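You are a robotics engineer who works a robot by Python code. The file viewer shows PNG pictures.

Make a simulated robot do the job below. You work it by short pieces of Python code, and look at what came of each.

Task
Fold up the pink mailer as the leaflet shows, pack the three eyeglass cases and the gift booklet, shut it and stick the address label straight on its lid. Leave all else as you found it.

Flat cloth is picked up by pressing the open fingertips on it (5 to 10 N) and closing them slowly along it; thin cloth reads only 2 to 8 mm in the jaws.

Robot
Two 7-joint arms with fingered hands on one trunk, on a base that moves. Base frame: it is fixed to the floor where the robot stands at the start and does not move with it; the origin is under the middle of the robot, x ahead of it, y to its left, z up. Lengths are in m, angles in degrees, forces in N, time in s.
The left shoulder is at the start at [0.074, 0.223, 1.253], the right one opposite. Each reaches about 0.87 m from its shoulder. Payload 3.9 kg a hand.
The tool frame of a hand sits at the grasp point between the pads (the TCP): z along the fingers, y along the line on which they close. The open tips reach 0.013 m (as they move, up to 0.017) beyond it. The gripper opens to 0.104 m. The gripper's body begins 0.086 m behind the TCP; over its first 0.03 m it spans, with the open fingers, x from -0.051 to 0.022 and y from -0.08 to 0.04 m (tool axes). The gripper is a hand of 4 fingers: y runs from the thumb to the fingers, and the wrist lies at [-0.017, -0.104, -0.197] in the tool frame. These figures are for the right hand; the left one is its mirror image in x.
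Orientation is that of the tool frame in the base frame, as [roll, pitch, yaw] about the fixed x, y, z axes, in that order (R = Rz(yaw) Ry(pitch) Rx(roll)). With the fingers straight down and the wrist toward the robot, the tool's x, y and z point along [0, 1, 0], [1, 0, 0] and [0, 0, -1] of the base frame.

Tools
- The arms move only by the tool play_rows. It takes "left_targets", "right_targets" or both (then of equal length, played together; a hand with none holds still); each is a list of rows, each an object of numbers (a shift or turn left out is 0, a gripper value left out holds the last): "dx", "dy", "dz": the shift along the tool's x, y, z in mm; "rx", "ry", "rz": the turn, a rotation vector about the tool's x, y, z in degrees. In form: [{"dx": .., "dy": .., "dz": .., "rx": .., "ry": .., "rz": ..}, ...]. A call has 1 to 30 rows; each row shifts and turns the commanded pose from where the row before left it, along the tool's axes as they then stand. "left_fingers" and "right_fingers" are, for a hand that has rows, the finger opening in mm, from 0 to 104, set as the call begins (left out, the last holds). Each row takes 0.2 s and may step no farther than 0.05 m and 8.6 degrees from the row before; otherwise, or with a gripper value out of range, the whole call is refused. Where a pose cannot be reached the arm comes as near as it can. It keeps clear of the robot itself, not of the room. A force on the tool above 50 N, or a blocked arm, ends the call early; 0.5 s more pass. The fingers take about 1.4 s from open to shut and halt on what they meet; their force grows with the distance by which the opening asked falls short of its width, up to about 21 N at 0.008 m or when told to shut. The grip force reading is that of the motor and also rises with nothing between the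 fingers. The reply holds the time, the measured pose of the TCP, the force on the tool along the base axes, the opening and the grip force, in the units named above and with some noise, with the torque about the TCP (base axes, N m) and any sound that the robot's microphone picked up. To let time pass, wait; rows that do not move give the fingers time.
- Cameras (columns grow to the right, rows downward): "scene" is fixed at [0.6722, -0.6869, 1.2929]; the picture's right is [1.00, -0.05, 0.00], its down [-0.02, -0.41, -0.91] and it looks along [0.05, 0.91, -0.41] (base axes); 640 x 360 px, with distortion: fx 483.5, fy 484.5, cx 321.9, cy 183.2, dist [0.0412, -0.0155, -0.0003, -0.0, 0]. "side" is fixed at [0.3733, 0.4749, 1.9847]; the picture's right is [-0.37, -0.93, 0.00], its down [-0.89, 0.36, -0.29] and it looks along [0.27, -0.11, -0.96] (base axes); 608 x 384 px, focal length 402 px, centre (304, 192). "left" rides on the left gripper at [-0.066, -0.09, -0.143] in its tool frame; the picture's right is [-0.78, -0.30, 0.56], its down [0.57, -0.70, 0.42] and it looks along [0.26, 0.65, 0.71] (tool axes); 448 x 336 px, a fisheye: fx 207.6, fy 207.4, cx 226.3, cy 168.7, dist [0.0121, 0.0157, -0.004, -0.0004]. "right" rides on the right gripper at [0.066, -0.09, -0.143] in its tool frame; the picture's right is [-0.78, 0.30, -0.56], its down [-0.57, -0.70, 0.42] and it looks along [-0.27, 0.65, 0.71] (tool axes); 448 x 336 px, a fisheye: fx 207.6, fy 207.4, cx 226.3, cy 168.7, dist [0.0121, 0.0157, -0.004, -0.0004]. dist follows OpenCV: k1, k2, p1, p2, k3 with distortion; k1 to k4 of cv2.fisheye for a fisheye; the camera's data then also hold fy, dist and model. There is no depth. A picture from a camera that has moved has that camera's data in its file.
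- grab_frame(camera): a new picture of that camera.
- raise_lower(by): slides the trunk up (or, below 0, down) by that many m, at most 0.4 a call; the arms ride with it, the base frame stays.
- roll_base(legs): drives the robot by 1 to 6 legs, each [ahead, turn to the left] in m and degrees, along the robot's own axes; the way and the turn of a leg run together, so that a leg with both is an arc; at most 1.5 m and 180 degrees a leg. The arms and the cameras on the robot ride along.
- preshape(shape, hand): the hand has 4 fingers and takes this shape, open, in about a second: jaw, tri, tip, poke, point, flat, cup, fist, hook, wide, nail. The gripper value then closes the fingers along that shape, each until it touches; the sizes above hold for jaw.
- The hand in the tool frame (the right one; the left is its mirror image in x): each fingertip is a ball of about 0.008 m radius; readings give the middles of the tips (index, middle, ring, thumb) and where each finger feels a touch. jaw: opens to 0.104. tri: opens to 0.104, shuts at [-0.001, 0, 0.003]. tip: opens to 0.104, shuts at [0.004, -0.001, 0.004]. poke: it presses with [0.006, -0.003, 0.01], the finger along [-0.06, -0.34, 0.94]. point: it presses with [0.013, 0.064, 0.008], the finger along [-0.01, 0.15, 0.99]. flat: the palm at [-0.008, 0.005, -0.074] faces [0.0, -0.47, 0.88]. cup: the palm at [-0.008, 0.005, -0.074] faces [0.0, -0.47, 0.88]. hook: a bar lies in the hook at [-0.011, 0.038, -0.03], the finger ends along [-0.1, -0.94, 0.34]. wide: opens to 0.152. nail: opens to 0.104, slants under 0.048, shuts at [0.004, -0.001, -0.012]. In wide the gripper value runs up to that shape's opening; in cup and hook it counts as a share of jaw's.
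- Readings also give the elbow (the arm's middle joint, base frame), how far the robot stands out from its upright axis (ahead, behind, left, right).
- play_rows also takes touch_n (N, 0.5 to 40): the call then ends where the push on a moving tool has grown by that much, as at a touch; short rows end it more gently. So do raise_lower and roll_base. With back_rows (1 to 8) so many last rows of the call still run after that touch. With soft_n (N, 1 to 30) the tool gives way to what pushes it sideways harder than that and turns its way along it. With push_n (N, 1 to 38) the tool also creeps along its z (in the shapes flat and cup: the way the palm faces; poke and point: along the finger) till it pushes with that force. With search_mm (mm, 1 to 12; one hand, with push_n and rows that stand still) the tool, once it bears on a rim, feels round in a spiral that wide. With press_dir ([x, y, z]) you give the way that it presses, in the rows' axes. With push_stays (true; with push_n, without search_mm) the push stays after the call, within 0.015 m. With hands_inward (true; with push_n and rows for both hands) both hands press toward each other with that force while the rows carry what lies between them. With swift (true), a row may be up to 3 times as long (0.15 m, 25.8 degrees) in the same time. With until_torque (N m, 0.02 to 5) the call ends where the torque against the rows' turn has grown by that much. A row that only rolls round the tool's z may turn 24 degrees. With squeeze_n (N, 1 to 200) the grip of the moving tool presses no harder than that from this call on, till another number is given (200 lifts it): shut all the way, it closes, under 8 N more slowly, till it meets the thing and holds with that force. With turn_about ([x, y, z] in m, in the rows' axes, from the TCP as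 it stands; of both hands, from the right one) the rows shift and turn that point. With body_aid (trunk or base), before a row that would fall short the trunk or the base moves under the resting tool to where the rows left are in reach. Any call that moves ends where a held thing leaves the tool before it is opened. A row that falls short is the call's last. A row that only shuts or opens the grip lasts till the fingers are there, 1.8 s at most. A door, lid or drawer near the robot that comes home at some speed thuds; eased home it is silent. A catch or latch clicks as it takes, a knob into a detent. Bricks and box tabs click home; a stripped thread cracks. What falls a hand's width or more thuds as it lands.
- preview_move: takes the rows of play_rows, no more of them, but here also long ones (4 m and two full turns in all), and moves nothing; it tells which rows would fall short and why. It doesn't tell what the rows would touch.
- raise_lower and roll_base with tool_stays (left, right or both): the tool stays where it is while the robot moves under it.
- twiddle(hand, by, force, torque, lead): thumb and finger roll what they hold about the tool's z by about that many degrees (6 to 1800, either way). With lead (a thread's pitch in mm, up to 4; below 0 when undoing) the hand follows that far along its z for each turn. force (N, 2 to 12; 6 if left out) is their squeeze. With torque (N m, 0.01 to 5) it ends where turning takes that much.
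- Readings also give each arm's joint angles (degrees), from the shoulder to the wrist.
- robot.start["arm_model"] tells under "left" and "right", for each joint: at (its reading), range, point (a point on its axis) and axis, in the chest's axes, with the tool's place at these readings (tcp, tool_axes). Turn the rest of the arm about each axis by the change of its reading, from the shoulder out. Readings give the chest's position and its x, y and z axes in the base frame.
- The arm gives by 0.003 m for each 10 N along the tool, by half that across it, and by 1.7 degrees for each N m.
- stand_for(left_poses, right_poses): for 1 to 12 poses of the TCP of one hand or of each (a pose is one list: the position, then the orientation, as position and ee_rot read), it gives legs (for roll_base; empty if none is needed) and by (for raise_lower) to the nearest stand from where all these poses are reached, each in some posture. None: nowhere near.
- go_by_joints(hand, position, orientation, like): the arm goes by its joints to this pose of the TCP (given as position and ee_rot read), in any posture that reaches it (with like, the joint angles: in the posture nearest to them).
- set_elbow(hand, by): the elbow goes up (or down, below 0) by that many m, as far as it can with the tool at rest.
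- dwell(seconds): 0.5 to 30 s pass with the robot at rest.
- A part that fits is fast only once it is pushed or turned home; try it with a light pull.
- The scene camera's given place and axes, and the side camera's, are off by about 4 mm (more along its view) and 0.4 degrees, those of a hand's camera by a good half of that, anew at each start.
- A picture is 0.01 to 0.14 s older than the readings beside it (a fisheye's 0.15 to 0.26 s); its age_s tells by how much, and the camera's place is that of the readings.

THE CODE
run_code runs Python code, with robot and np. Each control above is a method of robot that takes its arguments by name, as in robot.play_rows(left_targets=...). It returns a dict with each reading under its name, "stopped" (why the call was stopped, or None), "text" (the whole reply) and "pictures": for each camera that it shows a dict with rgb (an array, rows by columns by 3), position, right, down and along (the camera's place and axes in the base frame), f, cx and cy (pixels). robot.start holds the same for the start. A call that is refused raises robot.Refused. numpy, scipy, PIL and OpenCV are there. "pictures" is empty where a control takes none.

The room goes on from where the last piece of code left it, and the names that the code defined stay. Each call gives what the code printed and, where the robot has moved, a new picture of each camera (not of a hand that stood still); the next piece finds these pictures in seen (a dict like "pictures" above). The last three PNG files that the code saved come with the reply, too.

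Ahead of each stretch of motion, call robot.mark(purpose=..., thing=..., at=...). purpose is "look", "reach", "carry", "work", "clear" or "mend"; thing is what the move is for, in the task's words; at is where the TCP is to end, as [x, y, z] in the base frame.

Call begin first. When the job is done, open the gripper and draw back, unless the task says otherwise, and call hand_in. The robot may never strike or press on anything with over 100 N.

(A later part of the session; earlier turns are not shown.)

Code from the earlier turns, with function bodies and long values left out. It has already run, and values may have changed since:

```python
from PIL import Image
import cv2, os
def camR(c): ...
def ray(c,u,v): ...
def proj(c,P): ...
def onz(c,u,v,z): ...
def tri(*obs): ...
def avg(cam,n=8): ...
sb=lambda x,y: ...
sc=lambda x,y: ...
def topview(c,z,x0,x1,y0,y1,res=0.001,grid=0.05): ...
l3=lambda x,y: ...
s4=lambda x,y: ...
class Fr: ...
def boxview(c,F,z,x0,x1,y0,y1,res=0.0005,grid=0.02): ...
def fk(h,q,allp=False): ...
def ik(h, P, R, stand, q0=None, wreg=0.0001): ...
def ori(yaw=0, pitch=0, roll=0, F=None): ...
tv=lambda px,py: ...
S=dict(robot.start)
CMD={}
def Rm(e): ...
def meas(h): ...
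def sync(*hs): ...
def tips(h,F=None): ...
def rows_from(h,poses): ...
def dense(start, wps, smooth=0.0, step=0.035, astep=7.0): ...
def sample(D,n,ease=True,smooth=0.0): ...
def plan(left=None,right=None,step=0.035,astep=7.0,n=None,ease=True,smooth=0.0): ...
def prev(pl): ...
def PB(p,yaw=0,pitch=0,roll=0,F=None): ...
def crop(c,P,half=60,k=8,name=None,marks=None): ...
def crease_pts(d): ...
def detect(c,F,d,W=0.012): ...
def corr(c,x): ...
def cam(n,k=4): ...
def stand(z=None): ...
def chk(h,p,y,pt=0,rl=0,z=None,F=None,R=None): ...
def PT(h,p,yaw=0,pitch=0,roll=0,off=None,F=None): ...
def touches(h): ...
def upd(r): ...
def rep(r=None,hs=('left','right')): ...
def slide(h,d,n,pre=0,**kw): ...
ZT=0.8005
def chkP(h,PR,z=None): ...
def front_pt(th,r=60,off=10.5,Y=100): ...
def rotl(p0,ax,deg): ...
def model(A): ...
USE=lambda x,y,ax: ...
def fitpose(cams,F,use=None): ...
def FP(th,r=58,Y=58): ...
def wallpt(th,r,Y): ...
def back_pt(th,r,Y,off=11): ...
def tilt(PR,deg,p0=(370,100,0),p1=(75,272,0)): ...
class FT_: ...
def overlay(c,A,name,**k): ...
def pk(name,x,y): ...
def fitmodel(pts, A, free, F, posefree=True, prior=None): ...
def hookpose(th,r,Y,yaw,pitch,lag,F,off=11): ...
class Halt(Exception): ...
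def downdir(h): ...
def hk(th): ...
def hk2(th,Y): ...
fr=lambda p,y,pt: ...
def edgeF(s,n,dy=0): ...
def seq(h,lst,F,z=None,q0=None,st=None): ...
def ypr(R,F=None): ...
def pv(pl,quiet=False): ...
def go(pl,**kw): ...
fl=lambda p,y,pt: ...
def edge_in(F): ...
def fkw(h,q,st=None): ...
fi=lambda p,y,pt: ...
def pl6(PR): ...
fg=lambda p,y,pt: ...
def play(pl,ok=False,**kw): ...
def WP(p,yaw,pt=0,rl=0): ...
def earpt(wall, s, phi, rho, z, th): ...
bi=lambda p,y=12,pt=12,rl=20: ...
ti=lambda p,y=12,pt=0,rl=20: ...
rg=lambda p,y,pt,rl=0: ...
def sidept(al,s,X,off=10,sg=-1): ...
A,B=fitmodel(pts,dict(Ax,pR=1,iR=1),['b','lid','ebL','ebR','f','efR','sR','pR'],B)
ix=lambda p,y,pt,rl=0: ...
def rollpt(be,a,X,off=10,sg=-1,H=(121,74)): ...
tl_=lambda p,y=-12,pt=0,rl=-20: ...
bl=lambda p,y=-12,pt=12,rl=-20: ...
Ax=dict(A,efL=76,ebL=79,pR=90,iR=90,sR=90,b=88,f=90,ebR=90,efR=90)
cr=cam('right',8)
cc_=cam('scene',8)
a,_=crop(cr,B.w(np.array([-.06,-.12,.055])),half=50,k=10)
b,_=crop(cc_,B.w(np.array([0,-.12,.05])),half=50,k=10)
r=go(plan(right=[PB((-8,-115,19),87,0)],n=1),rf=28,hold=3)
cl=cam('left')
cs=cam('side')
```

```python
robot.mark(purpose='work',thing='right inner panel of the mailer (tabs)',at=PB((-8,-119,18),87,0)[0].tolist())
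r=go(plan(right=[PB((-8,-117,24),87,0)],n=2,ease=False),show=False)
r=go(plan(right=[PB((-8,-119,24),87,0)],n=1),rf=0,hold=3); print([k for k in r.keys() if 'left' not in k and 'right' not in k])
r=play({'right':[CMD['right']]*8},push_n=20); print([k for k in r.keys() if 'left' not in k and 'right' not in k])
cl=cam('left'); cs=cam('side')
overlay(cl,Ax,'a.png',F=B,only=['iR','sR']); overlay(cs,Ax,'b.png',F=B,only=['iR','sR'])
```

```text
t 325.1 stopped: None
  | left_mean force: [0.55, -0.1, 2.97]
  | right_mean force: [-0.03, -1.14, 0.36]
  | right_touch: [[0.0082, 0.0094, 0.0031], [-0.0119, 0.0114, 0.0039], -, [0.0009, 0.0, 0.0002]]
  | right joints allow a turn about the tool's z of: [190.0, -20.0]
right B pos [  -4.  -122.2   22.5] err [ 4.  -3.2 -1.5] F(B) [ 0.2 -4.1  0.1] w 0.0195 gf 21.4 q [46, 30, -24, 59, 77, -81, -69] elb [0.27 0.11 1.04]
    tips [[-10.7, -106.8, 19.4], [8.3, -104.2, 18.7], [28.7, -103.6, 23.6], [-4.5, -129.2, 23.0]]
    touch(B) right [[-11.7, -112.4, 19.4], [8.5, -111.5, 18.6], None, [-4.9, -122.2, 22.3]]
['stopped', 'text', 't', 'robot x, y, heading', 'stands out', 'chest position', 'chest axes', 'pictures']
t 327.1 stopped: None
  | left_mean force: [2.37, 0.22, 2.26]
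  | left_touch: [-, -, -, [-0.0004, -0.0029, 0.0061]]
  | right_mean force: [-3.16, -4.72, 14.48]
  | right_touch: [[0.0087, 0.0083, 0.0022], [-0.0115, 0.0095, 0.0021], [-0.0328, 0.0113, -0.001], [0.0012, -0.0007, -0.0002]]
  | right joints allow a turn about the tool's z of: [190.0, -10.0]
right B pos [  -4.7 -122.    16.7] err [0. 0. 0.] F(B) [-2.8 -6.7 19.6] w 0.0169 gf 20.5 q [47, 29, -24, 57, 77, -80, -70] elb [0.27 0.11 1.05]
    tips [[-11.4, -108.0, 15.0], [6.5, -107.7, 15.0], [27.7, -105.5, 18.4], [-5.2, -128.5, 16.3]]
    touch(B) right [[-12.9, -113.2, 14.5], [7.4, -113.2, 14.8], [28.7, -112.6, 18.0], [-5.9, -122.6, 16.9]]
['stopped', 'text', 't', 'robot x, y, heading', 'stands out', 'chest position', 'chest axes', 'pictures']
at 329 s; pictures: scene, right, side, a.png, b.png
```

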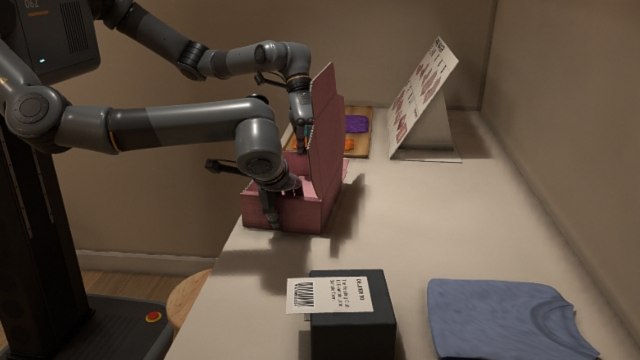

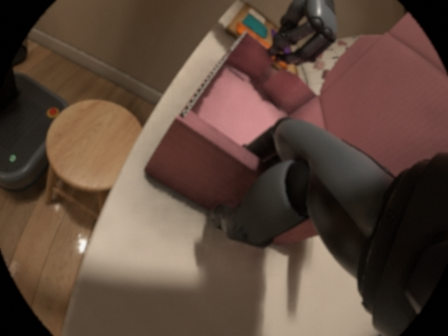

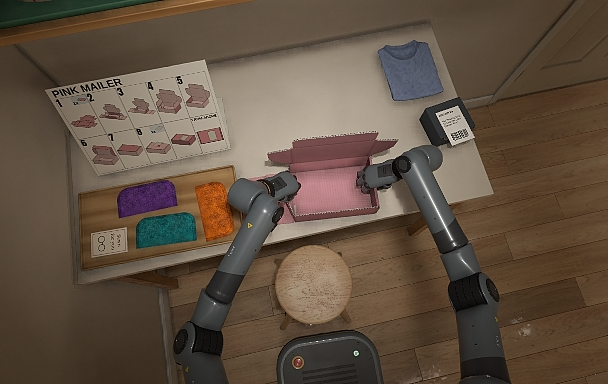

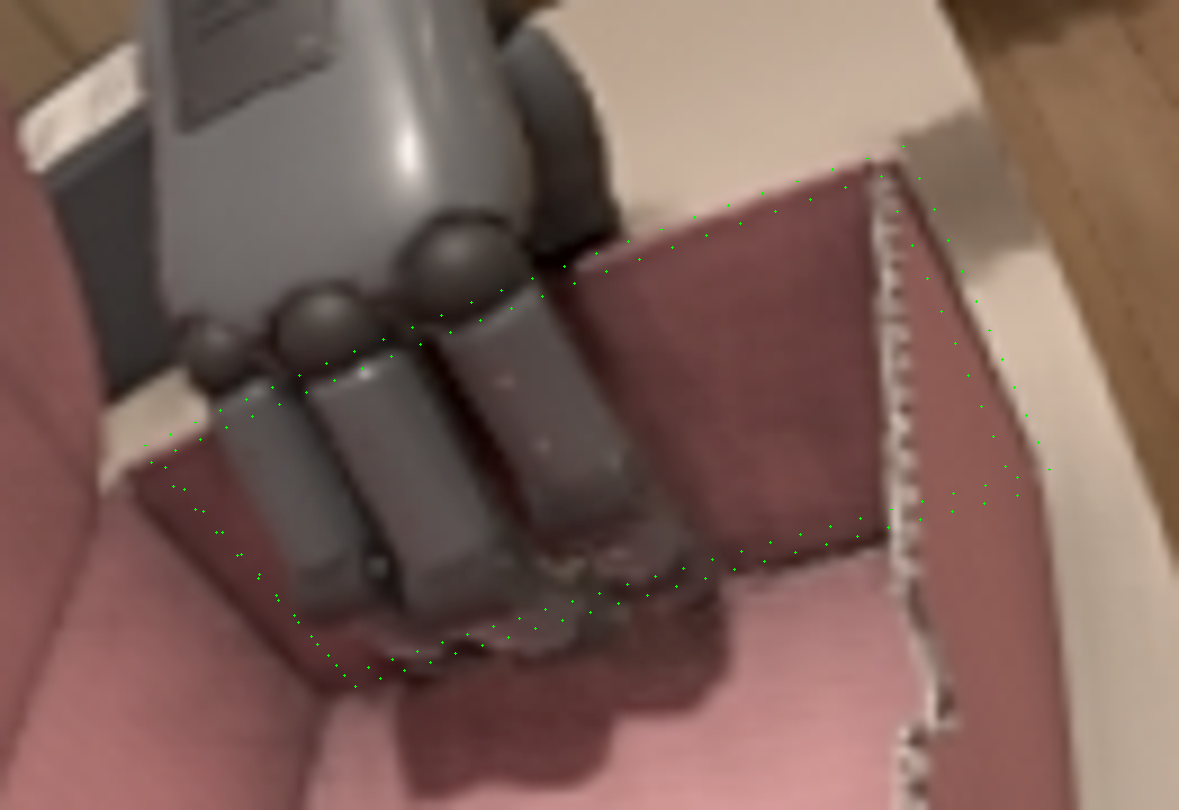

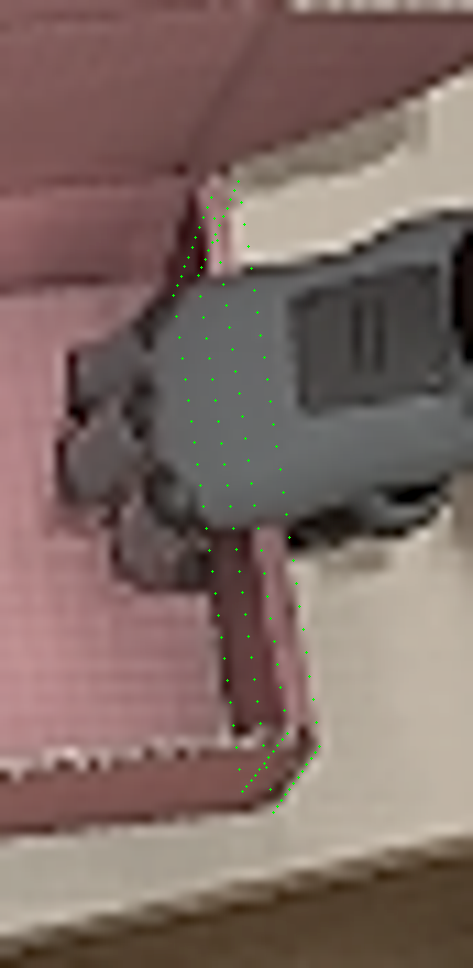

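```python
cl=cam('left',10); cs=cam('side',10); cc_=cam('scene',10); cr=cam('right',10)
crop(cs,B.w(np.array([0,0,.03])),half=80,k=8,name='a.png')
crop(cc_,B.w(np.array([0,-.12,.05])),half=50,k=10,name='b.png')
overlay(cl,dict(Ax,efL=74,f=92),'c.png',F=B,only=['floor','f','iR','sL','iL'])
print(r['text'])
```

```text
t: 327.1
left_position: [0.689, 0.4021, 0.8746]
left_ee_rot: [180.0, -0.3, 18.0]
left_force: [2.2, 0.5, 2.1]
left_mean force: [2.37, 0.22, 2.26]
left_moment: [0.01, -0.01, -0.02]
left_grip_width: 0.0
left_gripper_force: 10.0
left_shape: wide
left_fingertips: [[-0.007, 0.0013, 0.0039], [0.011, 0.005, 0.0041], [0.0299, 0.004, -0.0003], [0.0018, -0.005, 0.0025]]
left_touch: [-, -, -, [-0.0004, -0.0029, 0.0061]]
left_joint angles: [42.2, 27.0, -32.7, 83.0, 58.1, -68.8, -20.9]
left_elbow: [0.4028, 0.7199, 1.0214]
right_position: [0.6337, 0.1489, 0.8172]
right_ee_rot: [179.7, 0.5, 159.9]
right_force: [-4.6, -5.6, 19.6]
right_mean force: [-3.16, -4.72, 14.48]
right_moment: [0.11, -0.01, 0.03]
right_grip_width: 0.0169
right_gripper_force: 20.5
right_shape: wide
right_fingertips: [[0.0075, 0.0136, 0.0017], [-0.0103, 0.0149, 0.0019], [-0.0314, 0.0183, -0.0013], [0.0002, -0.0065, 0.0004]]
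right_touch: [[0.0087, 0.0083, 0.0022], [-0.0115, 0.0095, 0.0021], [-0.0328, 0.0113, -0.001], [0.0012, -0.0007, -0.0002]]
right_joint angles: [46.6, 29.0, -24.3, 57.0, 76.9, -80.2, -70.4]
right_elbow: [0.269, 0.1079, 1.0452]
right joints allow a turn about the tool's z of: [190.0, -10.0]
trunk travel left (down, up): [-0.647, 0.293]
robot x, y, heading: [0.0435, 0.4916, -13.6]
stands out: [0.709, 0.235, 0.391, 0.394]
chest position: [0.0384, 0.4891, 1.1949]
chest axes: [[0.972, -0.2348, 0.0027], [0.2348, 0.972, 0.0001], [-0.0027, 0.0005, 1.0]]
at 338 s; pictures: a.png, b.png, c.png
```

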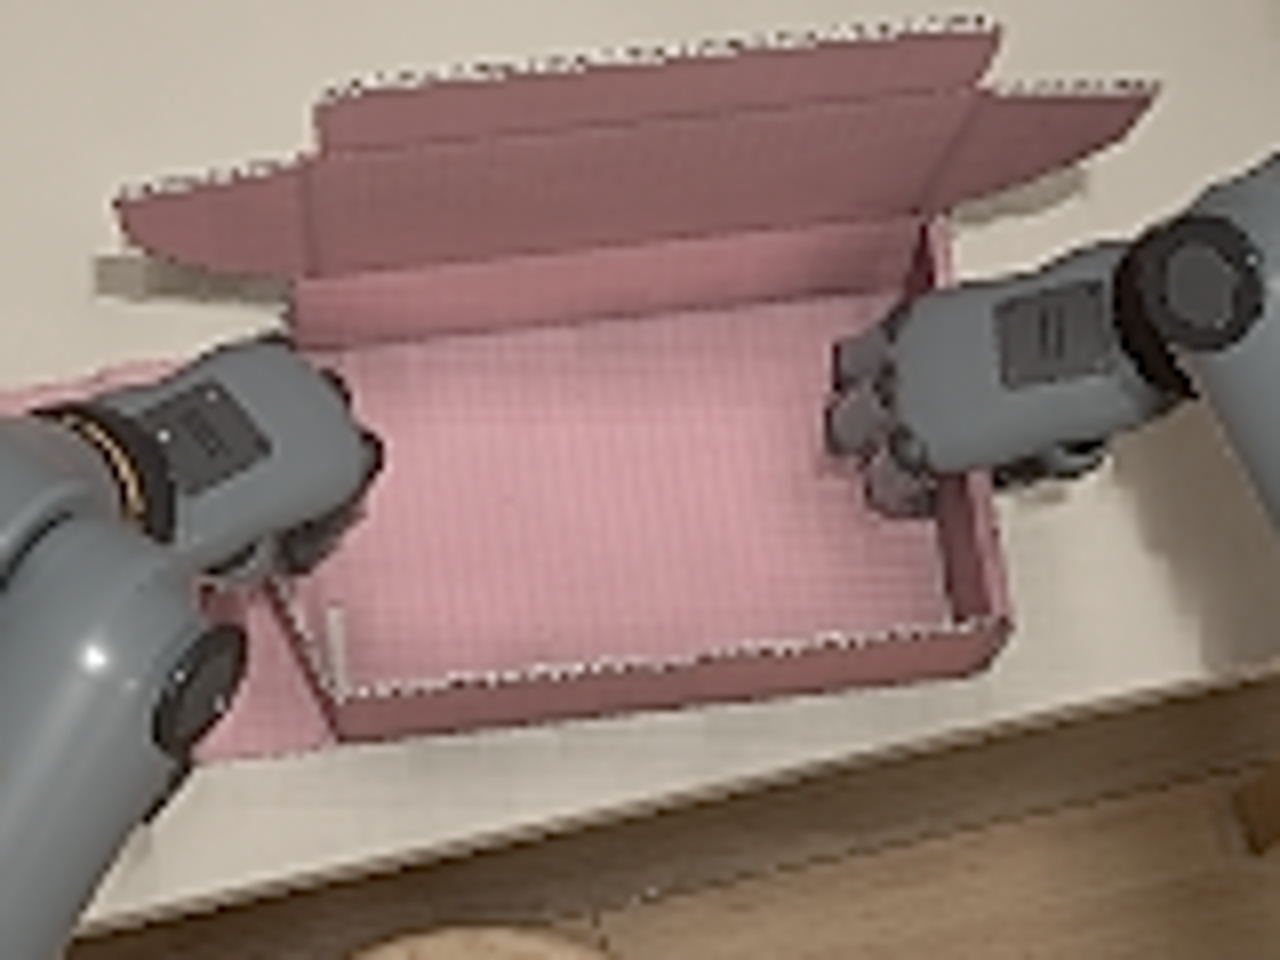

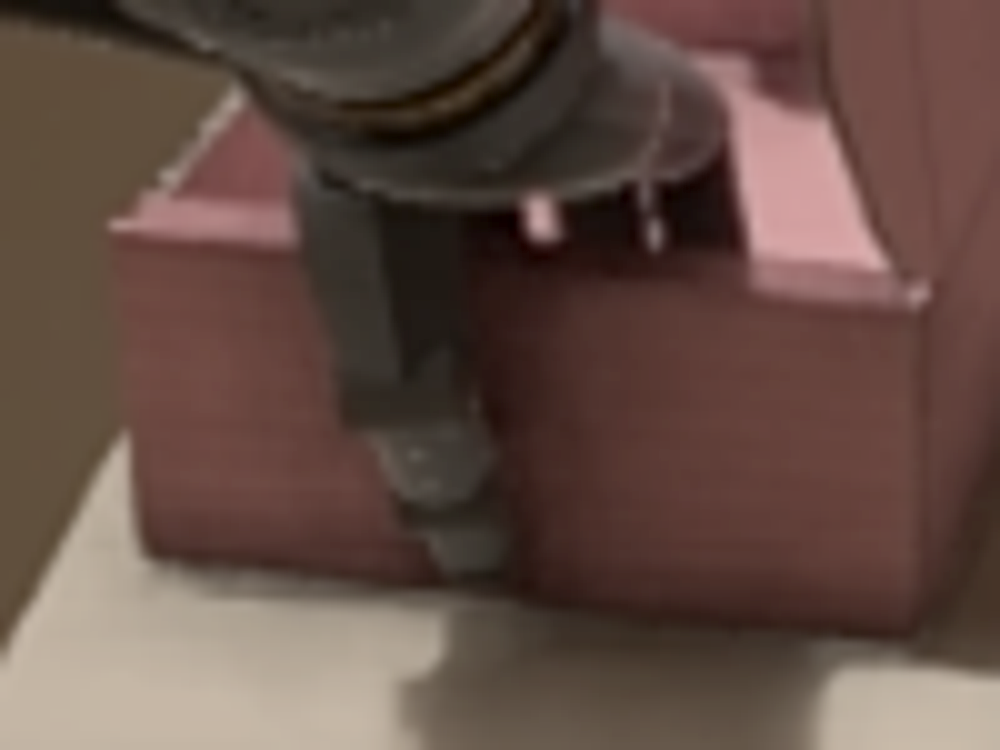

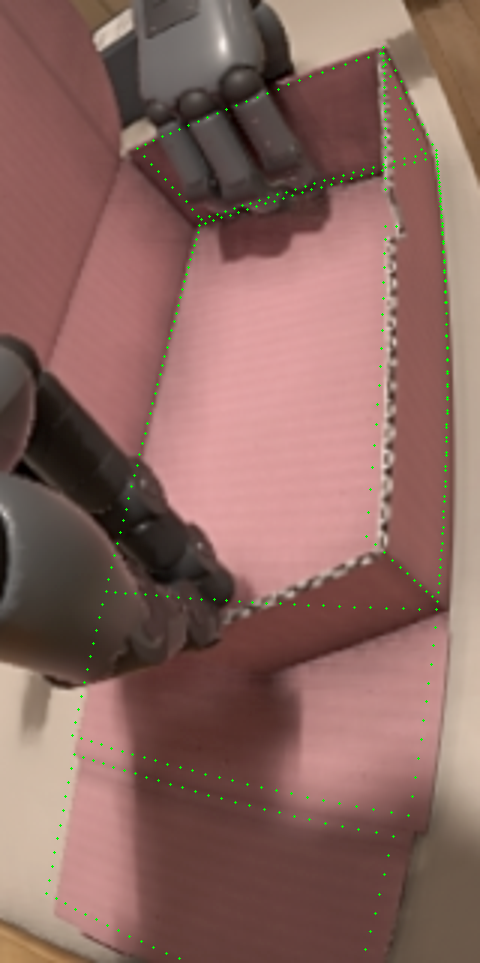

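```python
cs=cam('side'); cc=cam('scene'); cR=cam('right'); cL=cam('left')
a,_=crop(cs,B.w(np.array([0,0,0.03])),half=110,k=5,name='s.png')
a,_=crop(cc,B.w(np.array([0,-0.05,0.04])),half=110,k=5,name='c.png')
Image.fromarray(np.hstack([cv2.resize(cL['rgb'],None,fx=2,fy=2,interpolation=cv2.INTER_CUBIC),cv2.resize(cR['rgb'],None,fx=2,fy=2,interpolation=cv2.INTER_CUBIC)])).save('h.png')
print(S['text'] if 'text' in S else S.keys())
```

```text
t: 327.1
left_position: [0.689, 0.4021, 0.8746]
left_ee_rot: [180.0, -0.3, 18.0]
left_force: [2.2, 0.5, 2.1]
left_mean force: [2.37, 0.22, 2.26]
left_moment: [0.01, -0.01, -0.02]
left_grip_width: 0.0
left_gripper_force: 10.0
left_shape: wide
left_fingertips: [[-0.007, 0.0013, 0.0039], [0.011, 0.005, 0.0041], [0.0299, 0.004, -0.0003], [0.0018, -0.005, 0.0025]]
left_touch: [-, -, -, [-0.0004, -0.0029, 0.0061]]
left_joint angles: [42.2, 27.0, -32.7, 83.0, 58.1, -68.8, -20.9]
left_elbow: [0.4028, 0.7199, 1.0214]
right_position: [0.6337, 0.1489, 0.8172]
right_ee_rot: [179.7, 0.5, 159.9]
right_force: [-4.6, -5.6, 19.6]
right_mean force: [-3.16, -4.72, 14.48]
right_moment: [0.11, -0.01, 0.03]
right_grip_width: 0.0169
right_gripper_force: 20.5
right_shape: wide
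right_fingertips: [[0.0075, 0.0136, 0.0017], [-0.0103, 0.0149, 0.0019], [-0.0314, 0.0183, -0.0013], [0.0002, -0.0065, 0.0004]]
right_touch: [[0.0087, 0.0083, 0.0022], [-0.0115, 0.0095, 0.0021], [-0.0328, 0.0113, -0.001], [0.0012, -0.0007, -0.0002]]
right_joint angles: [46.6, 29.0, -24.3, 57.0, 76.9, -80.2, -70.4]
right_elbow: [0.269, 0.1079, 1.0452]
right joints allow a turn about the tool's z of: [190.0, -10.0]
trunk travel left (down, up): [-0.647, 0.293]
robot x, y, heading: [0.0435, 0.4916, -13.6]
stands out: [0.709, 0.235, 0.391, 0.394]
chest position: [0.0384, 0.4891, 1.1949]
chest axes: [[0.972, -0.2348, 0.0027], [0.2348, 0.972, 0.0001], [-0.0027, 0.0005, 1.0]]
at 343 s; pictures: s.png, c.png, h.png
```

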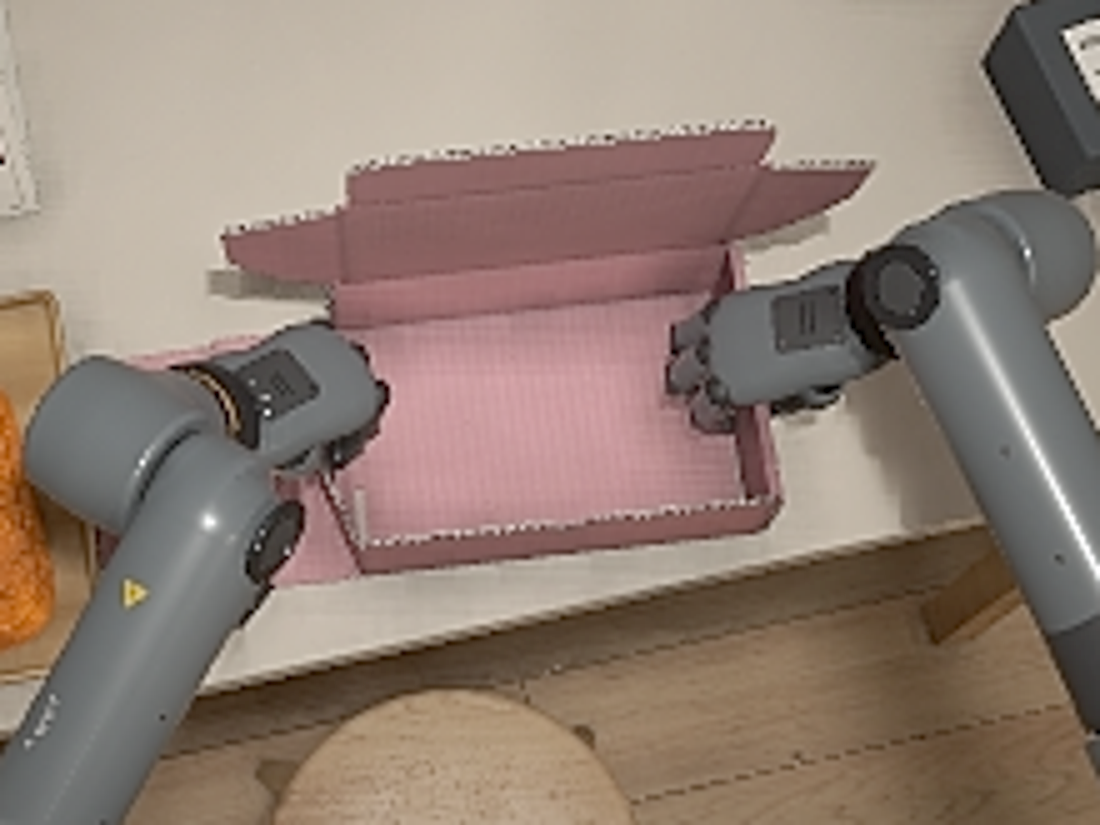

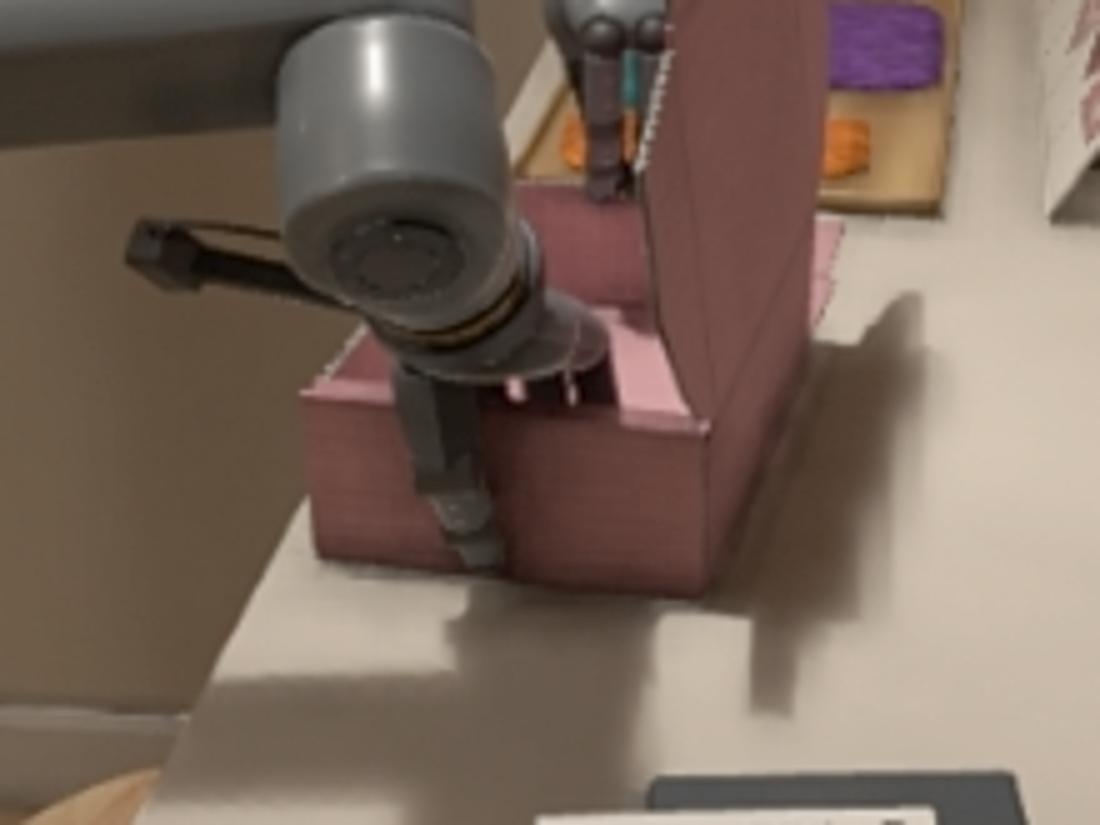

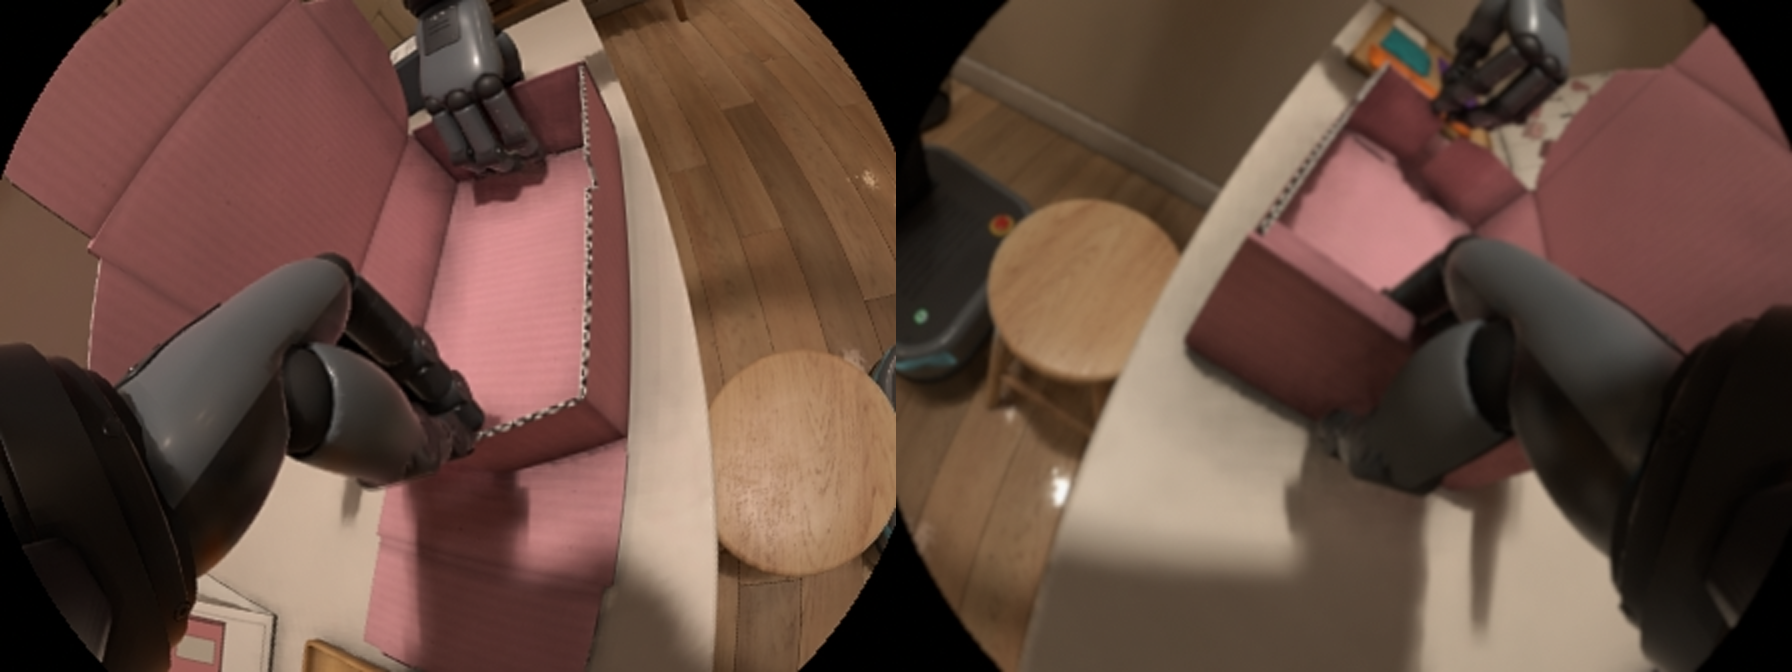

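```python
cL=cam('left',12); cs=cam('side',12); cR=cam('right',8)
a,i1=crop(cL,B.w(np.array([-0.01,-0.113,0.02])),half=50,k=12,name='l.png')
a,i2=crop(cs,B.w(np.array([0.0,-0.113,0.03])),half=40,k=14,name='s.png')
a,i3=crop(cR,B.w(np.array([-0.03,0.113,0.02])),half=50,k=12,name='r.png')
print(i1,i2,i3)
```

```text
(217, 33, 12) (330, 156, 14) (199, 38, 12)
at 351 s; pictures: l.png, s.png, r.png
```

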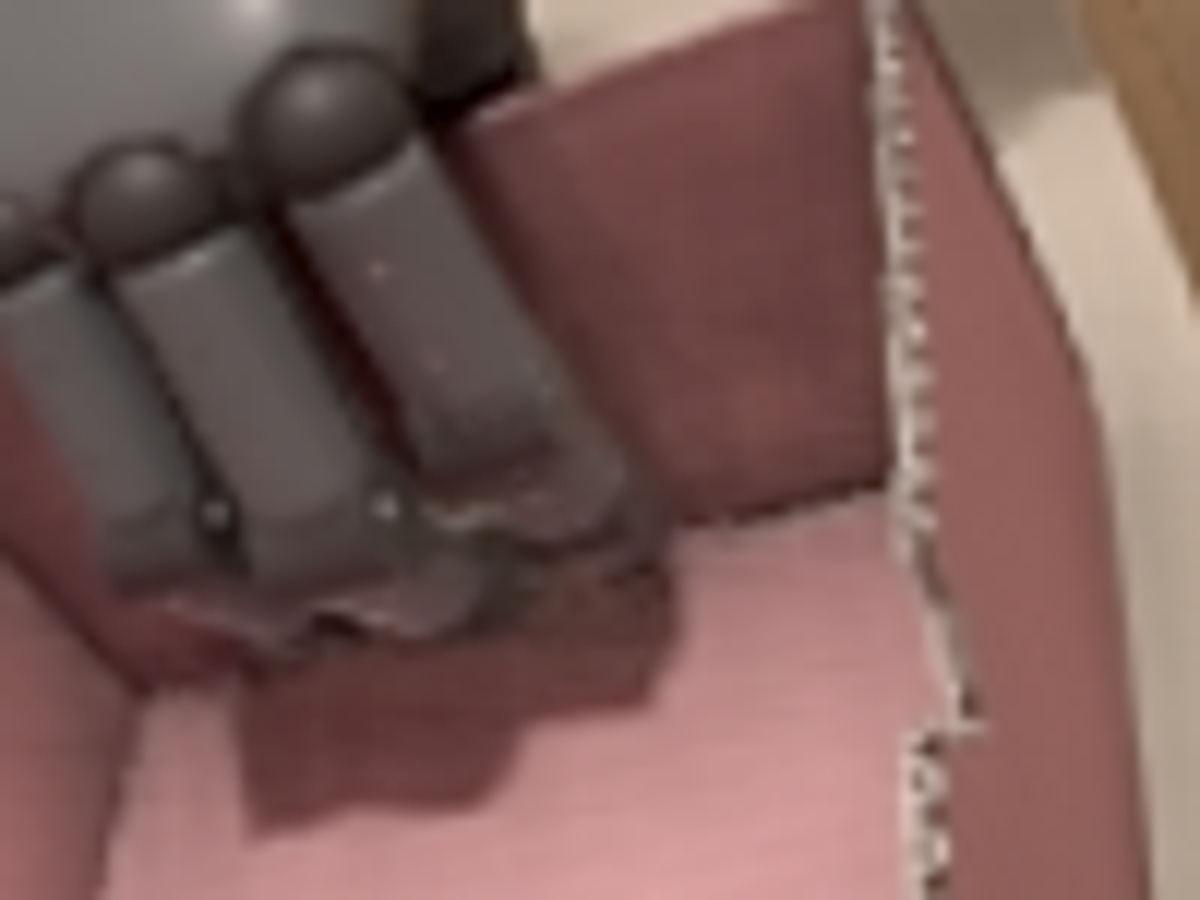

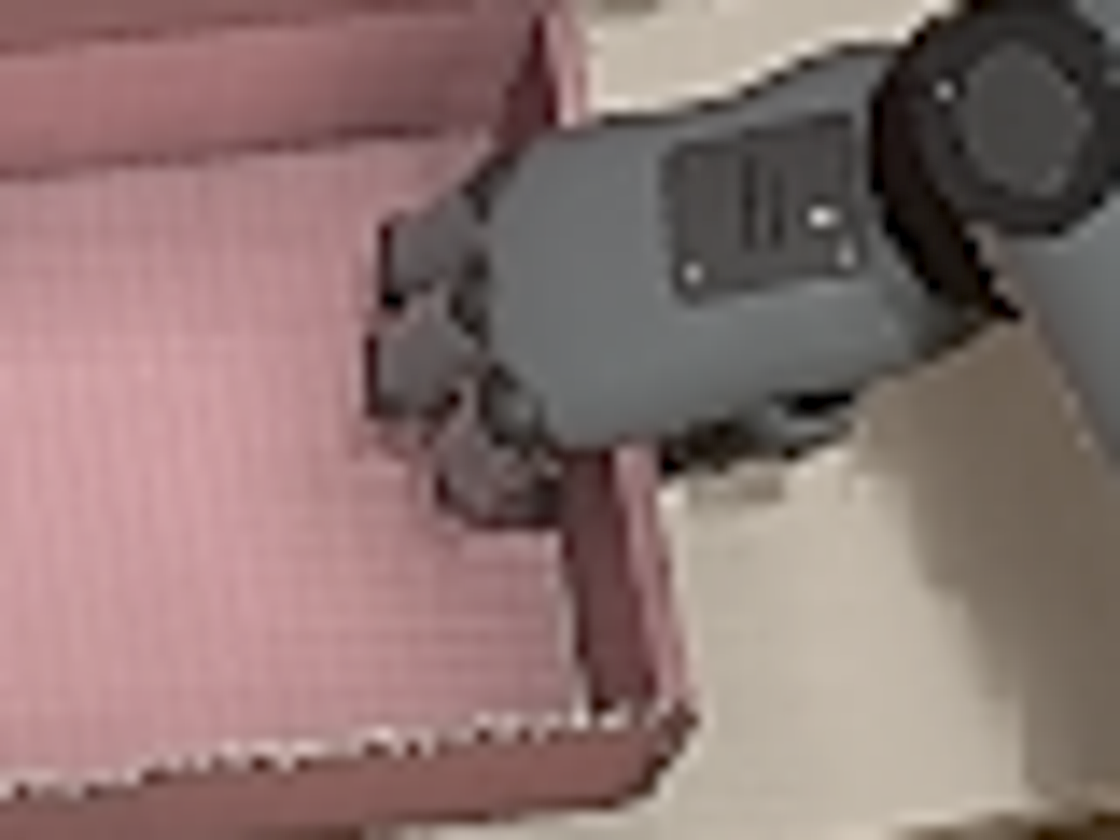

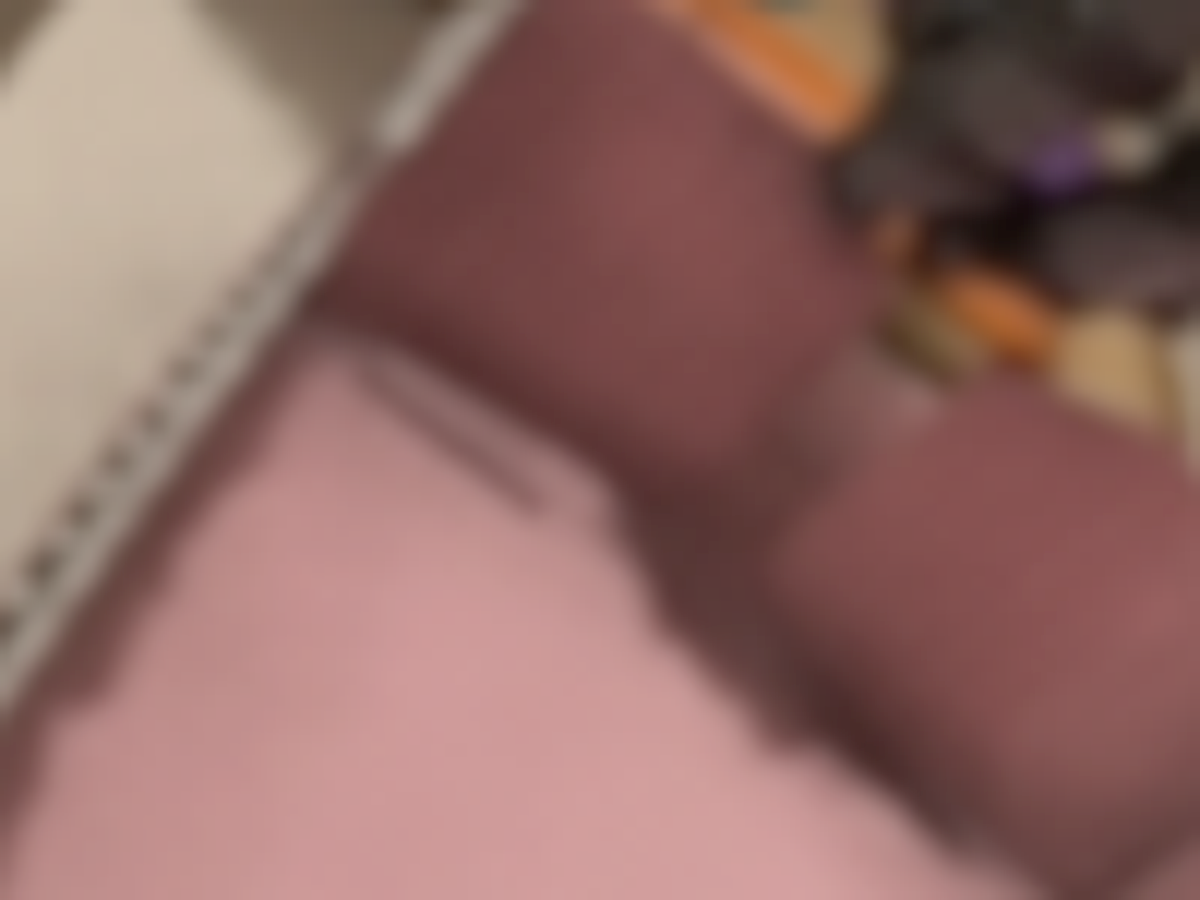

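```python
cc=cam('scene',12)
Bt=Fr(*(B.w(np.array([0,0.003,0]))[:2]),B.yaw+1.0,ZT)
overlay(cs,Ax,'s.png',F=Bt,only=['floor','f','b','sR','iR','sL'])
overlay(cc,Ax,'c.png',F=Bt,only=['floor','f','b','sR','iR'])
overlay(cR,Ax,'r.png',F=Bt,only=['floor','f','sR','iR'])
```

```text
at 355 s; pictures: s.png, c.png, r.png
```

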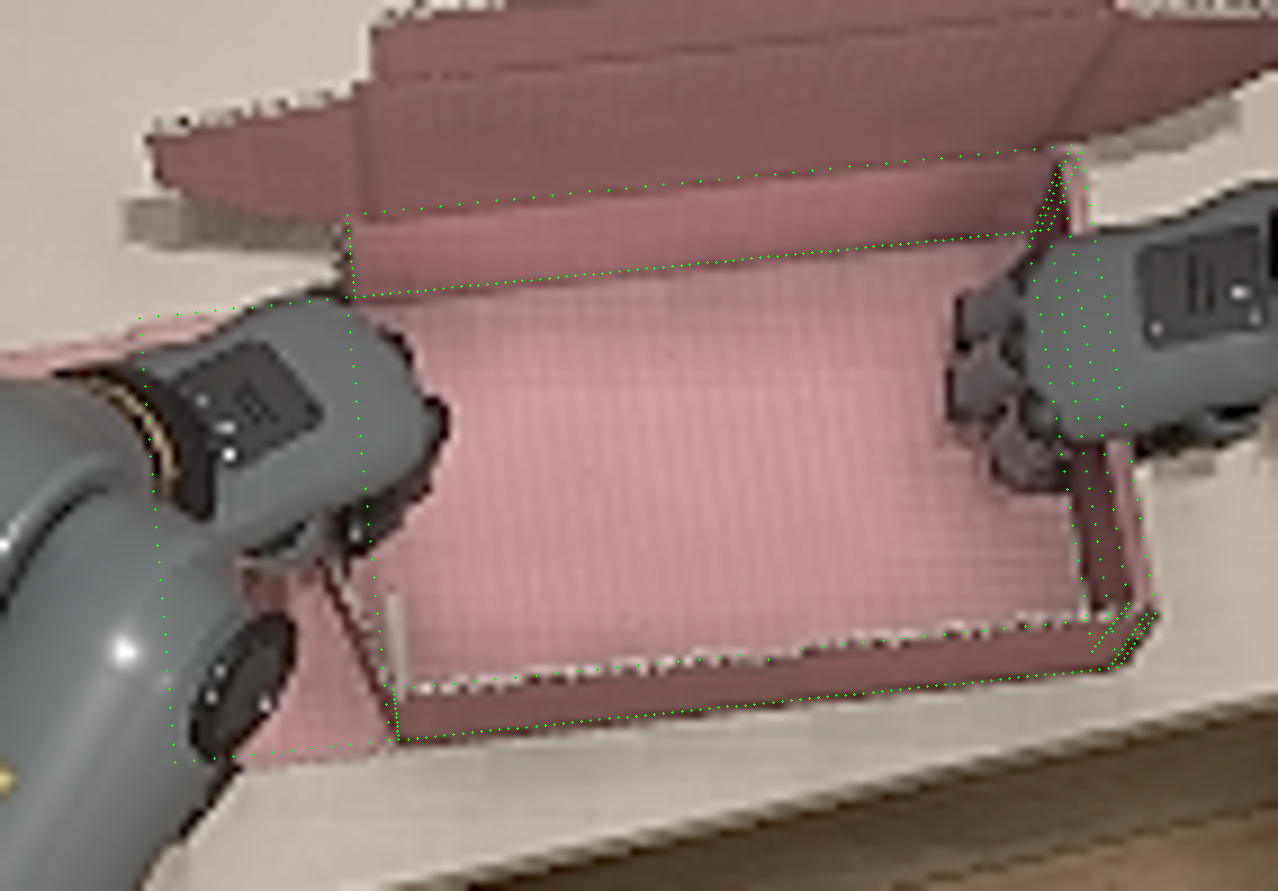

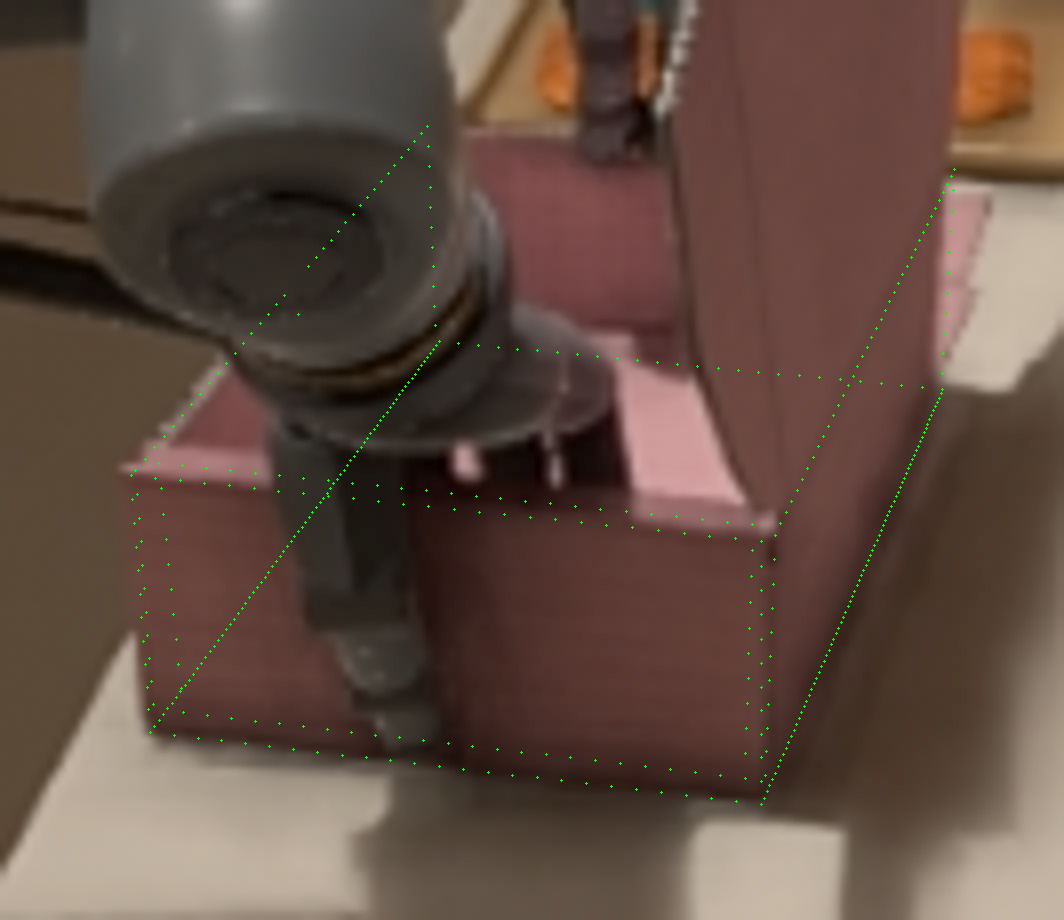

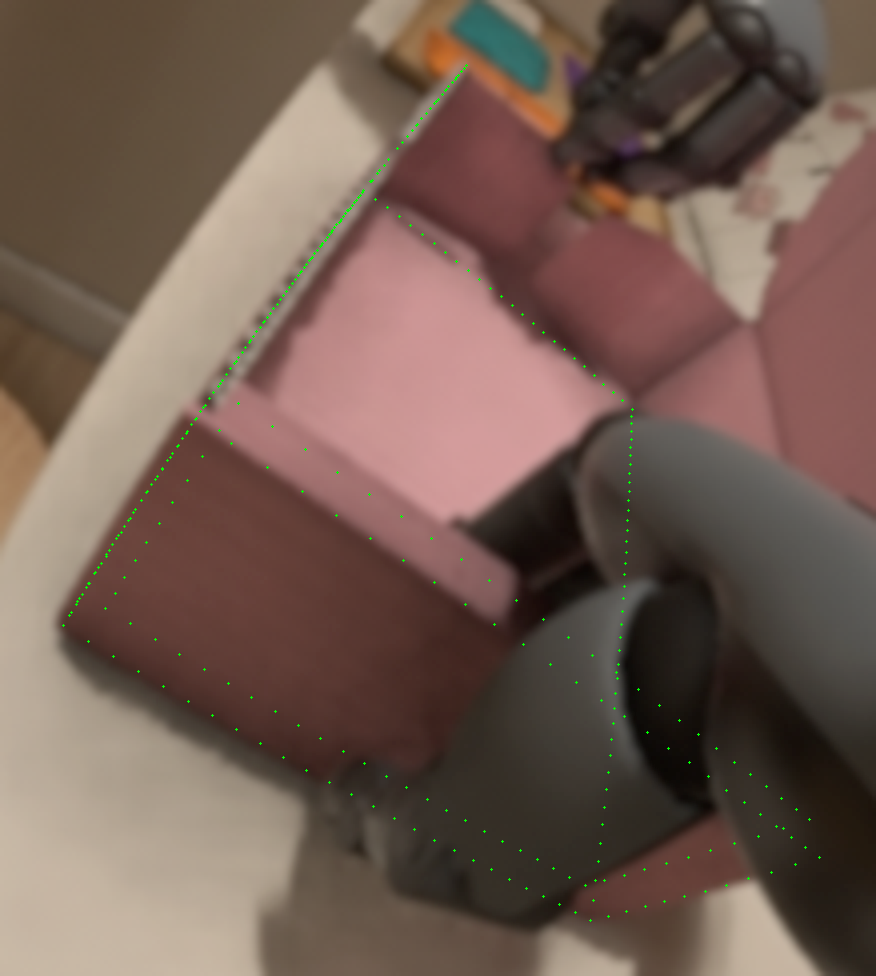

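```python
import matplotlib
def prof(c,F,X0,X1,Yc,zc,L=14):
    # profile across a line parallel to X through (Yc,zc), perpendicular to view direction in the YZ plane
    cp=F.b(c['position'])*1000; v=np.array([cp[1]-Yc,cp[2]-zc]); v/=np.linalg.norm(v); n=np.array([v[1],-v[0]])  # n: toward +Y when looking down
    ss=np.arange(-L,L+.01,0.5); out=[]
    for s in ss:
        P=np.array([[x,Yc+s*n[0],zc+s*n[1]] for x in np.linspace(X0,X1,25)])
        uv=proj(c,F.w(P/1000)).astype(np.float32)
        out.append(cv2.remap(c['rgb'].astype(np.float32),uv[None,:,0],uv[None,:,1],cv2.INTER_CUBIC)[0].mean(0))
    return ss,np.array(out),n
for nm,c,X0,X1 in (('R',cR,-62,-42),('scene',cc,-70,-45),('scene',cc,42,62),('side',cs,-66,-35),('L',cL,-65,-40)):
    ss,o,n=prof(c,Bt,X0,X1,-119,73.5)
    print(nm,'n',n.round(2)); print(' '.join(f'{s:.0f}:{v:.0f}' for s,v in zip(ss[::2],o[::2,1])))
```

```text
Traceback (most recent call last):
  File "code139", line 1, in <module>
    import matplotlib
ModuleNotFoundError: No module named 'matplotlib'
at 355 s; pictures: none, as the robot has not moved
```

```python
def prof(c,F,X0,X1,Yc,zc,L=14):
    cp=F.b(c['position'])*1000; v=np.array([cp[1]-Yc,cp[2]-zc]); v/=np.linalg.norm(v); n=np.array([v[1],-v[0]])
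    ss=np.arange(-L,L+.01,0.5); out=[]
    for s in ss:
        P=np.array([[x,Yc+s*n[0],zc+s*n[1]] for x in np.linspace(X0,X1,25)])
        uv=proj(c,F.w(P/1000)).astype(np.float32)
        out.append(cv2.remap(c['rgb'].astype(np.float32),uv[None,:,0].copy(),uv[None,:,1].copy(),cv2.INTER_CUBIC)[0].mean(0))
    return ss,np.array(out),n
for nm,c,X0,X1 in (('R',cR,-62,-42),('scene',cc,-72,-55),('scene',cc,45,62),('side',cs,-66,-35),('L',cL,-65,-40)):
    ss,o,n=prof(c,Bt,X0,X1,-119,73.5)
    print(nm,'n',n.round(2)); print(' '.join(f'{s:.0f}:{v:.0f}' for s,v in zip(ss[::2],o[::2,1])))
```

```text
R n [0.68 0.73]
-14:43 -13:44 -12:43 -11:43 -10:42 -9:42 -8:43 -7:42 -6:41 -5:38 -4:37 -3:51 -2:75 -1:86 0:89 1:91 2:93 3:92 4:90 5:97 6:118 7:130 8:130 9:131 10:132 11:132 12:133 13:132 14:133
scene n [0.46 0.89]
-14:47 -13:47 -12:47 -11:46 -10:45 -9:45 -8:45 -7:46 -6:45 -5:42 -4:38 -3:36 -2:45 -1:65 0:86 1:98 2:103 3:105 4:104 5:99 6:85 7:69 8:58 9:56 10:58 11:61 12:62 13:62 14:62
scene n [0.46 0.89]
-14:43 -13:43 -12:43 -11:43 -10:42 -9:42 -8:42 -7:43 -6:43 -5:42 -4:39 -3:37 -2:38 -1:45 0:59 1:74 2:83 3:85 4:84 5:83 6:89 7:107 8:128 9:138 10:138 11:138 12:138 13:137 14:137
side n [ 0.98 -0.21]
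-14:149 -13:148 -12:148 -11:148 -10:150 -9:154 -8:160 -7:162 -6:154 -5:132 -4:103 -3:83 -2:78 -1:84 0:92 1:90 2:75 3:55 4:40 5:35 6:37 7:41 8:43 9:43 10:44 11:43 12:42 13:37 14:29
L n [ 0.45 -0.9 ]
-14:158 -13:159 -12:159 -11:160 -10:160 -9:161 -8:160 -7:160 -6:160 -5:162 -4:161 -3:144 -2:107 -1:70 0:51 1:48 2:51 3:52 4:53 5:53 6:52 7:51 8:49 9:48 10:48 11:47 12:47 13:46 14:45
at 355 s; pictures: none, as the robot has not moved
```

```python
B=Bt
print(B.o,B.yaw); rep()
print(ypr(meas('left')[1]),ypr(meas('right')[1]))
seq('left',[((-25,130,105),-52,0),((-55,-20,115),-30,10),((-58,-116,105),-12,18),((-58,-116,82),-12,18)],B,q0=S['left_joint angles'])
pl=plan(left=[PB((-25,130,102),-53,1),PB((-55,-20,118),-30,10),PB((-58,-114,104),-12,18),PB((-58,-114.5,97),-12,18)],smooth=0.6)
pv(pl)
```

```text
[0.6744 0.2672 0.8005] -15.862234017700281
left B pos [-22.9 133.8  74.1] err [-2.2 -1.6  2.1] F(B) [2.  1.1 2.1] w 0.0 gf 10.0 q [42, 27, -33, 83, 58, -69, -21] elb [0.4  0.72 1.02]
    tips [[-27.9, 128.8, 70.2], [-10.9, 135.8, 70.1], [4.2, 147.1, 74.6], [-24.2, 138.9, 71.6]]
right B pos [  -6.9 -124.9   16.7] err [0. 0. 0.] F(B) [-2.9 -6.6 19.6] w 0.0169 gf 20.5 q [47, 29, -24, 57, 77, -80, -70] elb [0.27 0.11 1.05]
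    tips [[-13.3, -110.8, 15.0], [4.5, -110.8, 15.0], [25.8, -109.0, 18.4], [-7.5, -131.4, 16.3]]
    touch(B) left [None, None, None, [-24.8, 136.0, 68.0]]
    touch(B) right [[-14.9, -116.0, 14.5], [5.3, -116.3, 14.8], [26.7, -116.1, 18.0], [-8.1, -125.5, 16.9]]
(np.float64(-56.1), np.float64(0.0), np.float64(0.3)) (np.float64(85.8), np.float64(0.3), np.float64(-0.5))
l [-25. 130. 105.] q [ 43.  28. -32.  88.  55. -72. -13.] 0.0 0.0 elb [0.4  0.73 1.03]
l [-55. -20. 115.] q [ 36.   9. -41.  93.  14. -67.  24.] 0.0 0.0 elb [0.35 0.65 0.98]
l [ -58. -116.  105.] q [ 40.  -5. -52.  76. -15. -66.  56.] 0.0 0.0 elb [0.33 0.57 0.98]
l [ -58. -116.   82.] q [ 38.  -5. -53.  74. -16. -63.  58.] 0.0 0.0 elb [0.32 0.58 0.98]
10 rows; every row is in reach
at 357 s; pictures: scene, side
```

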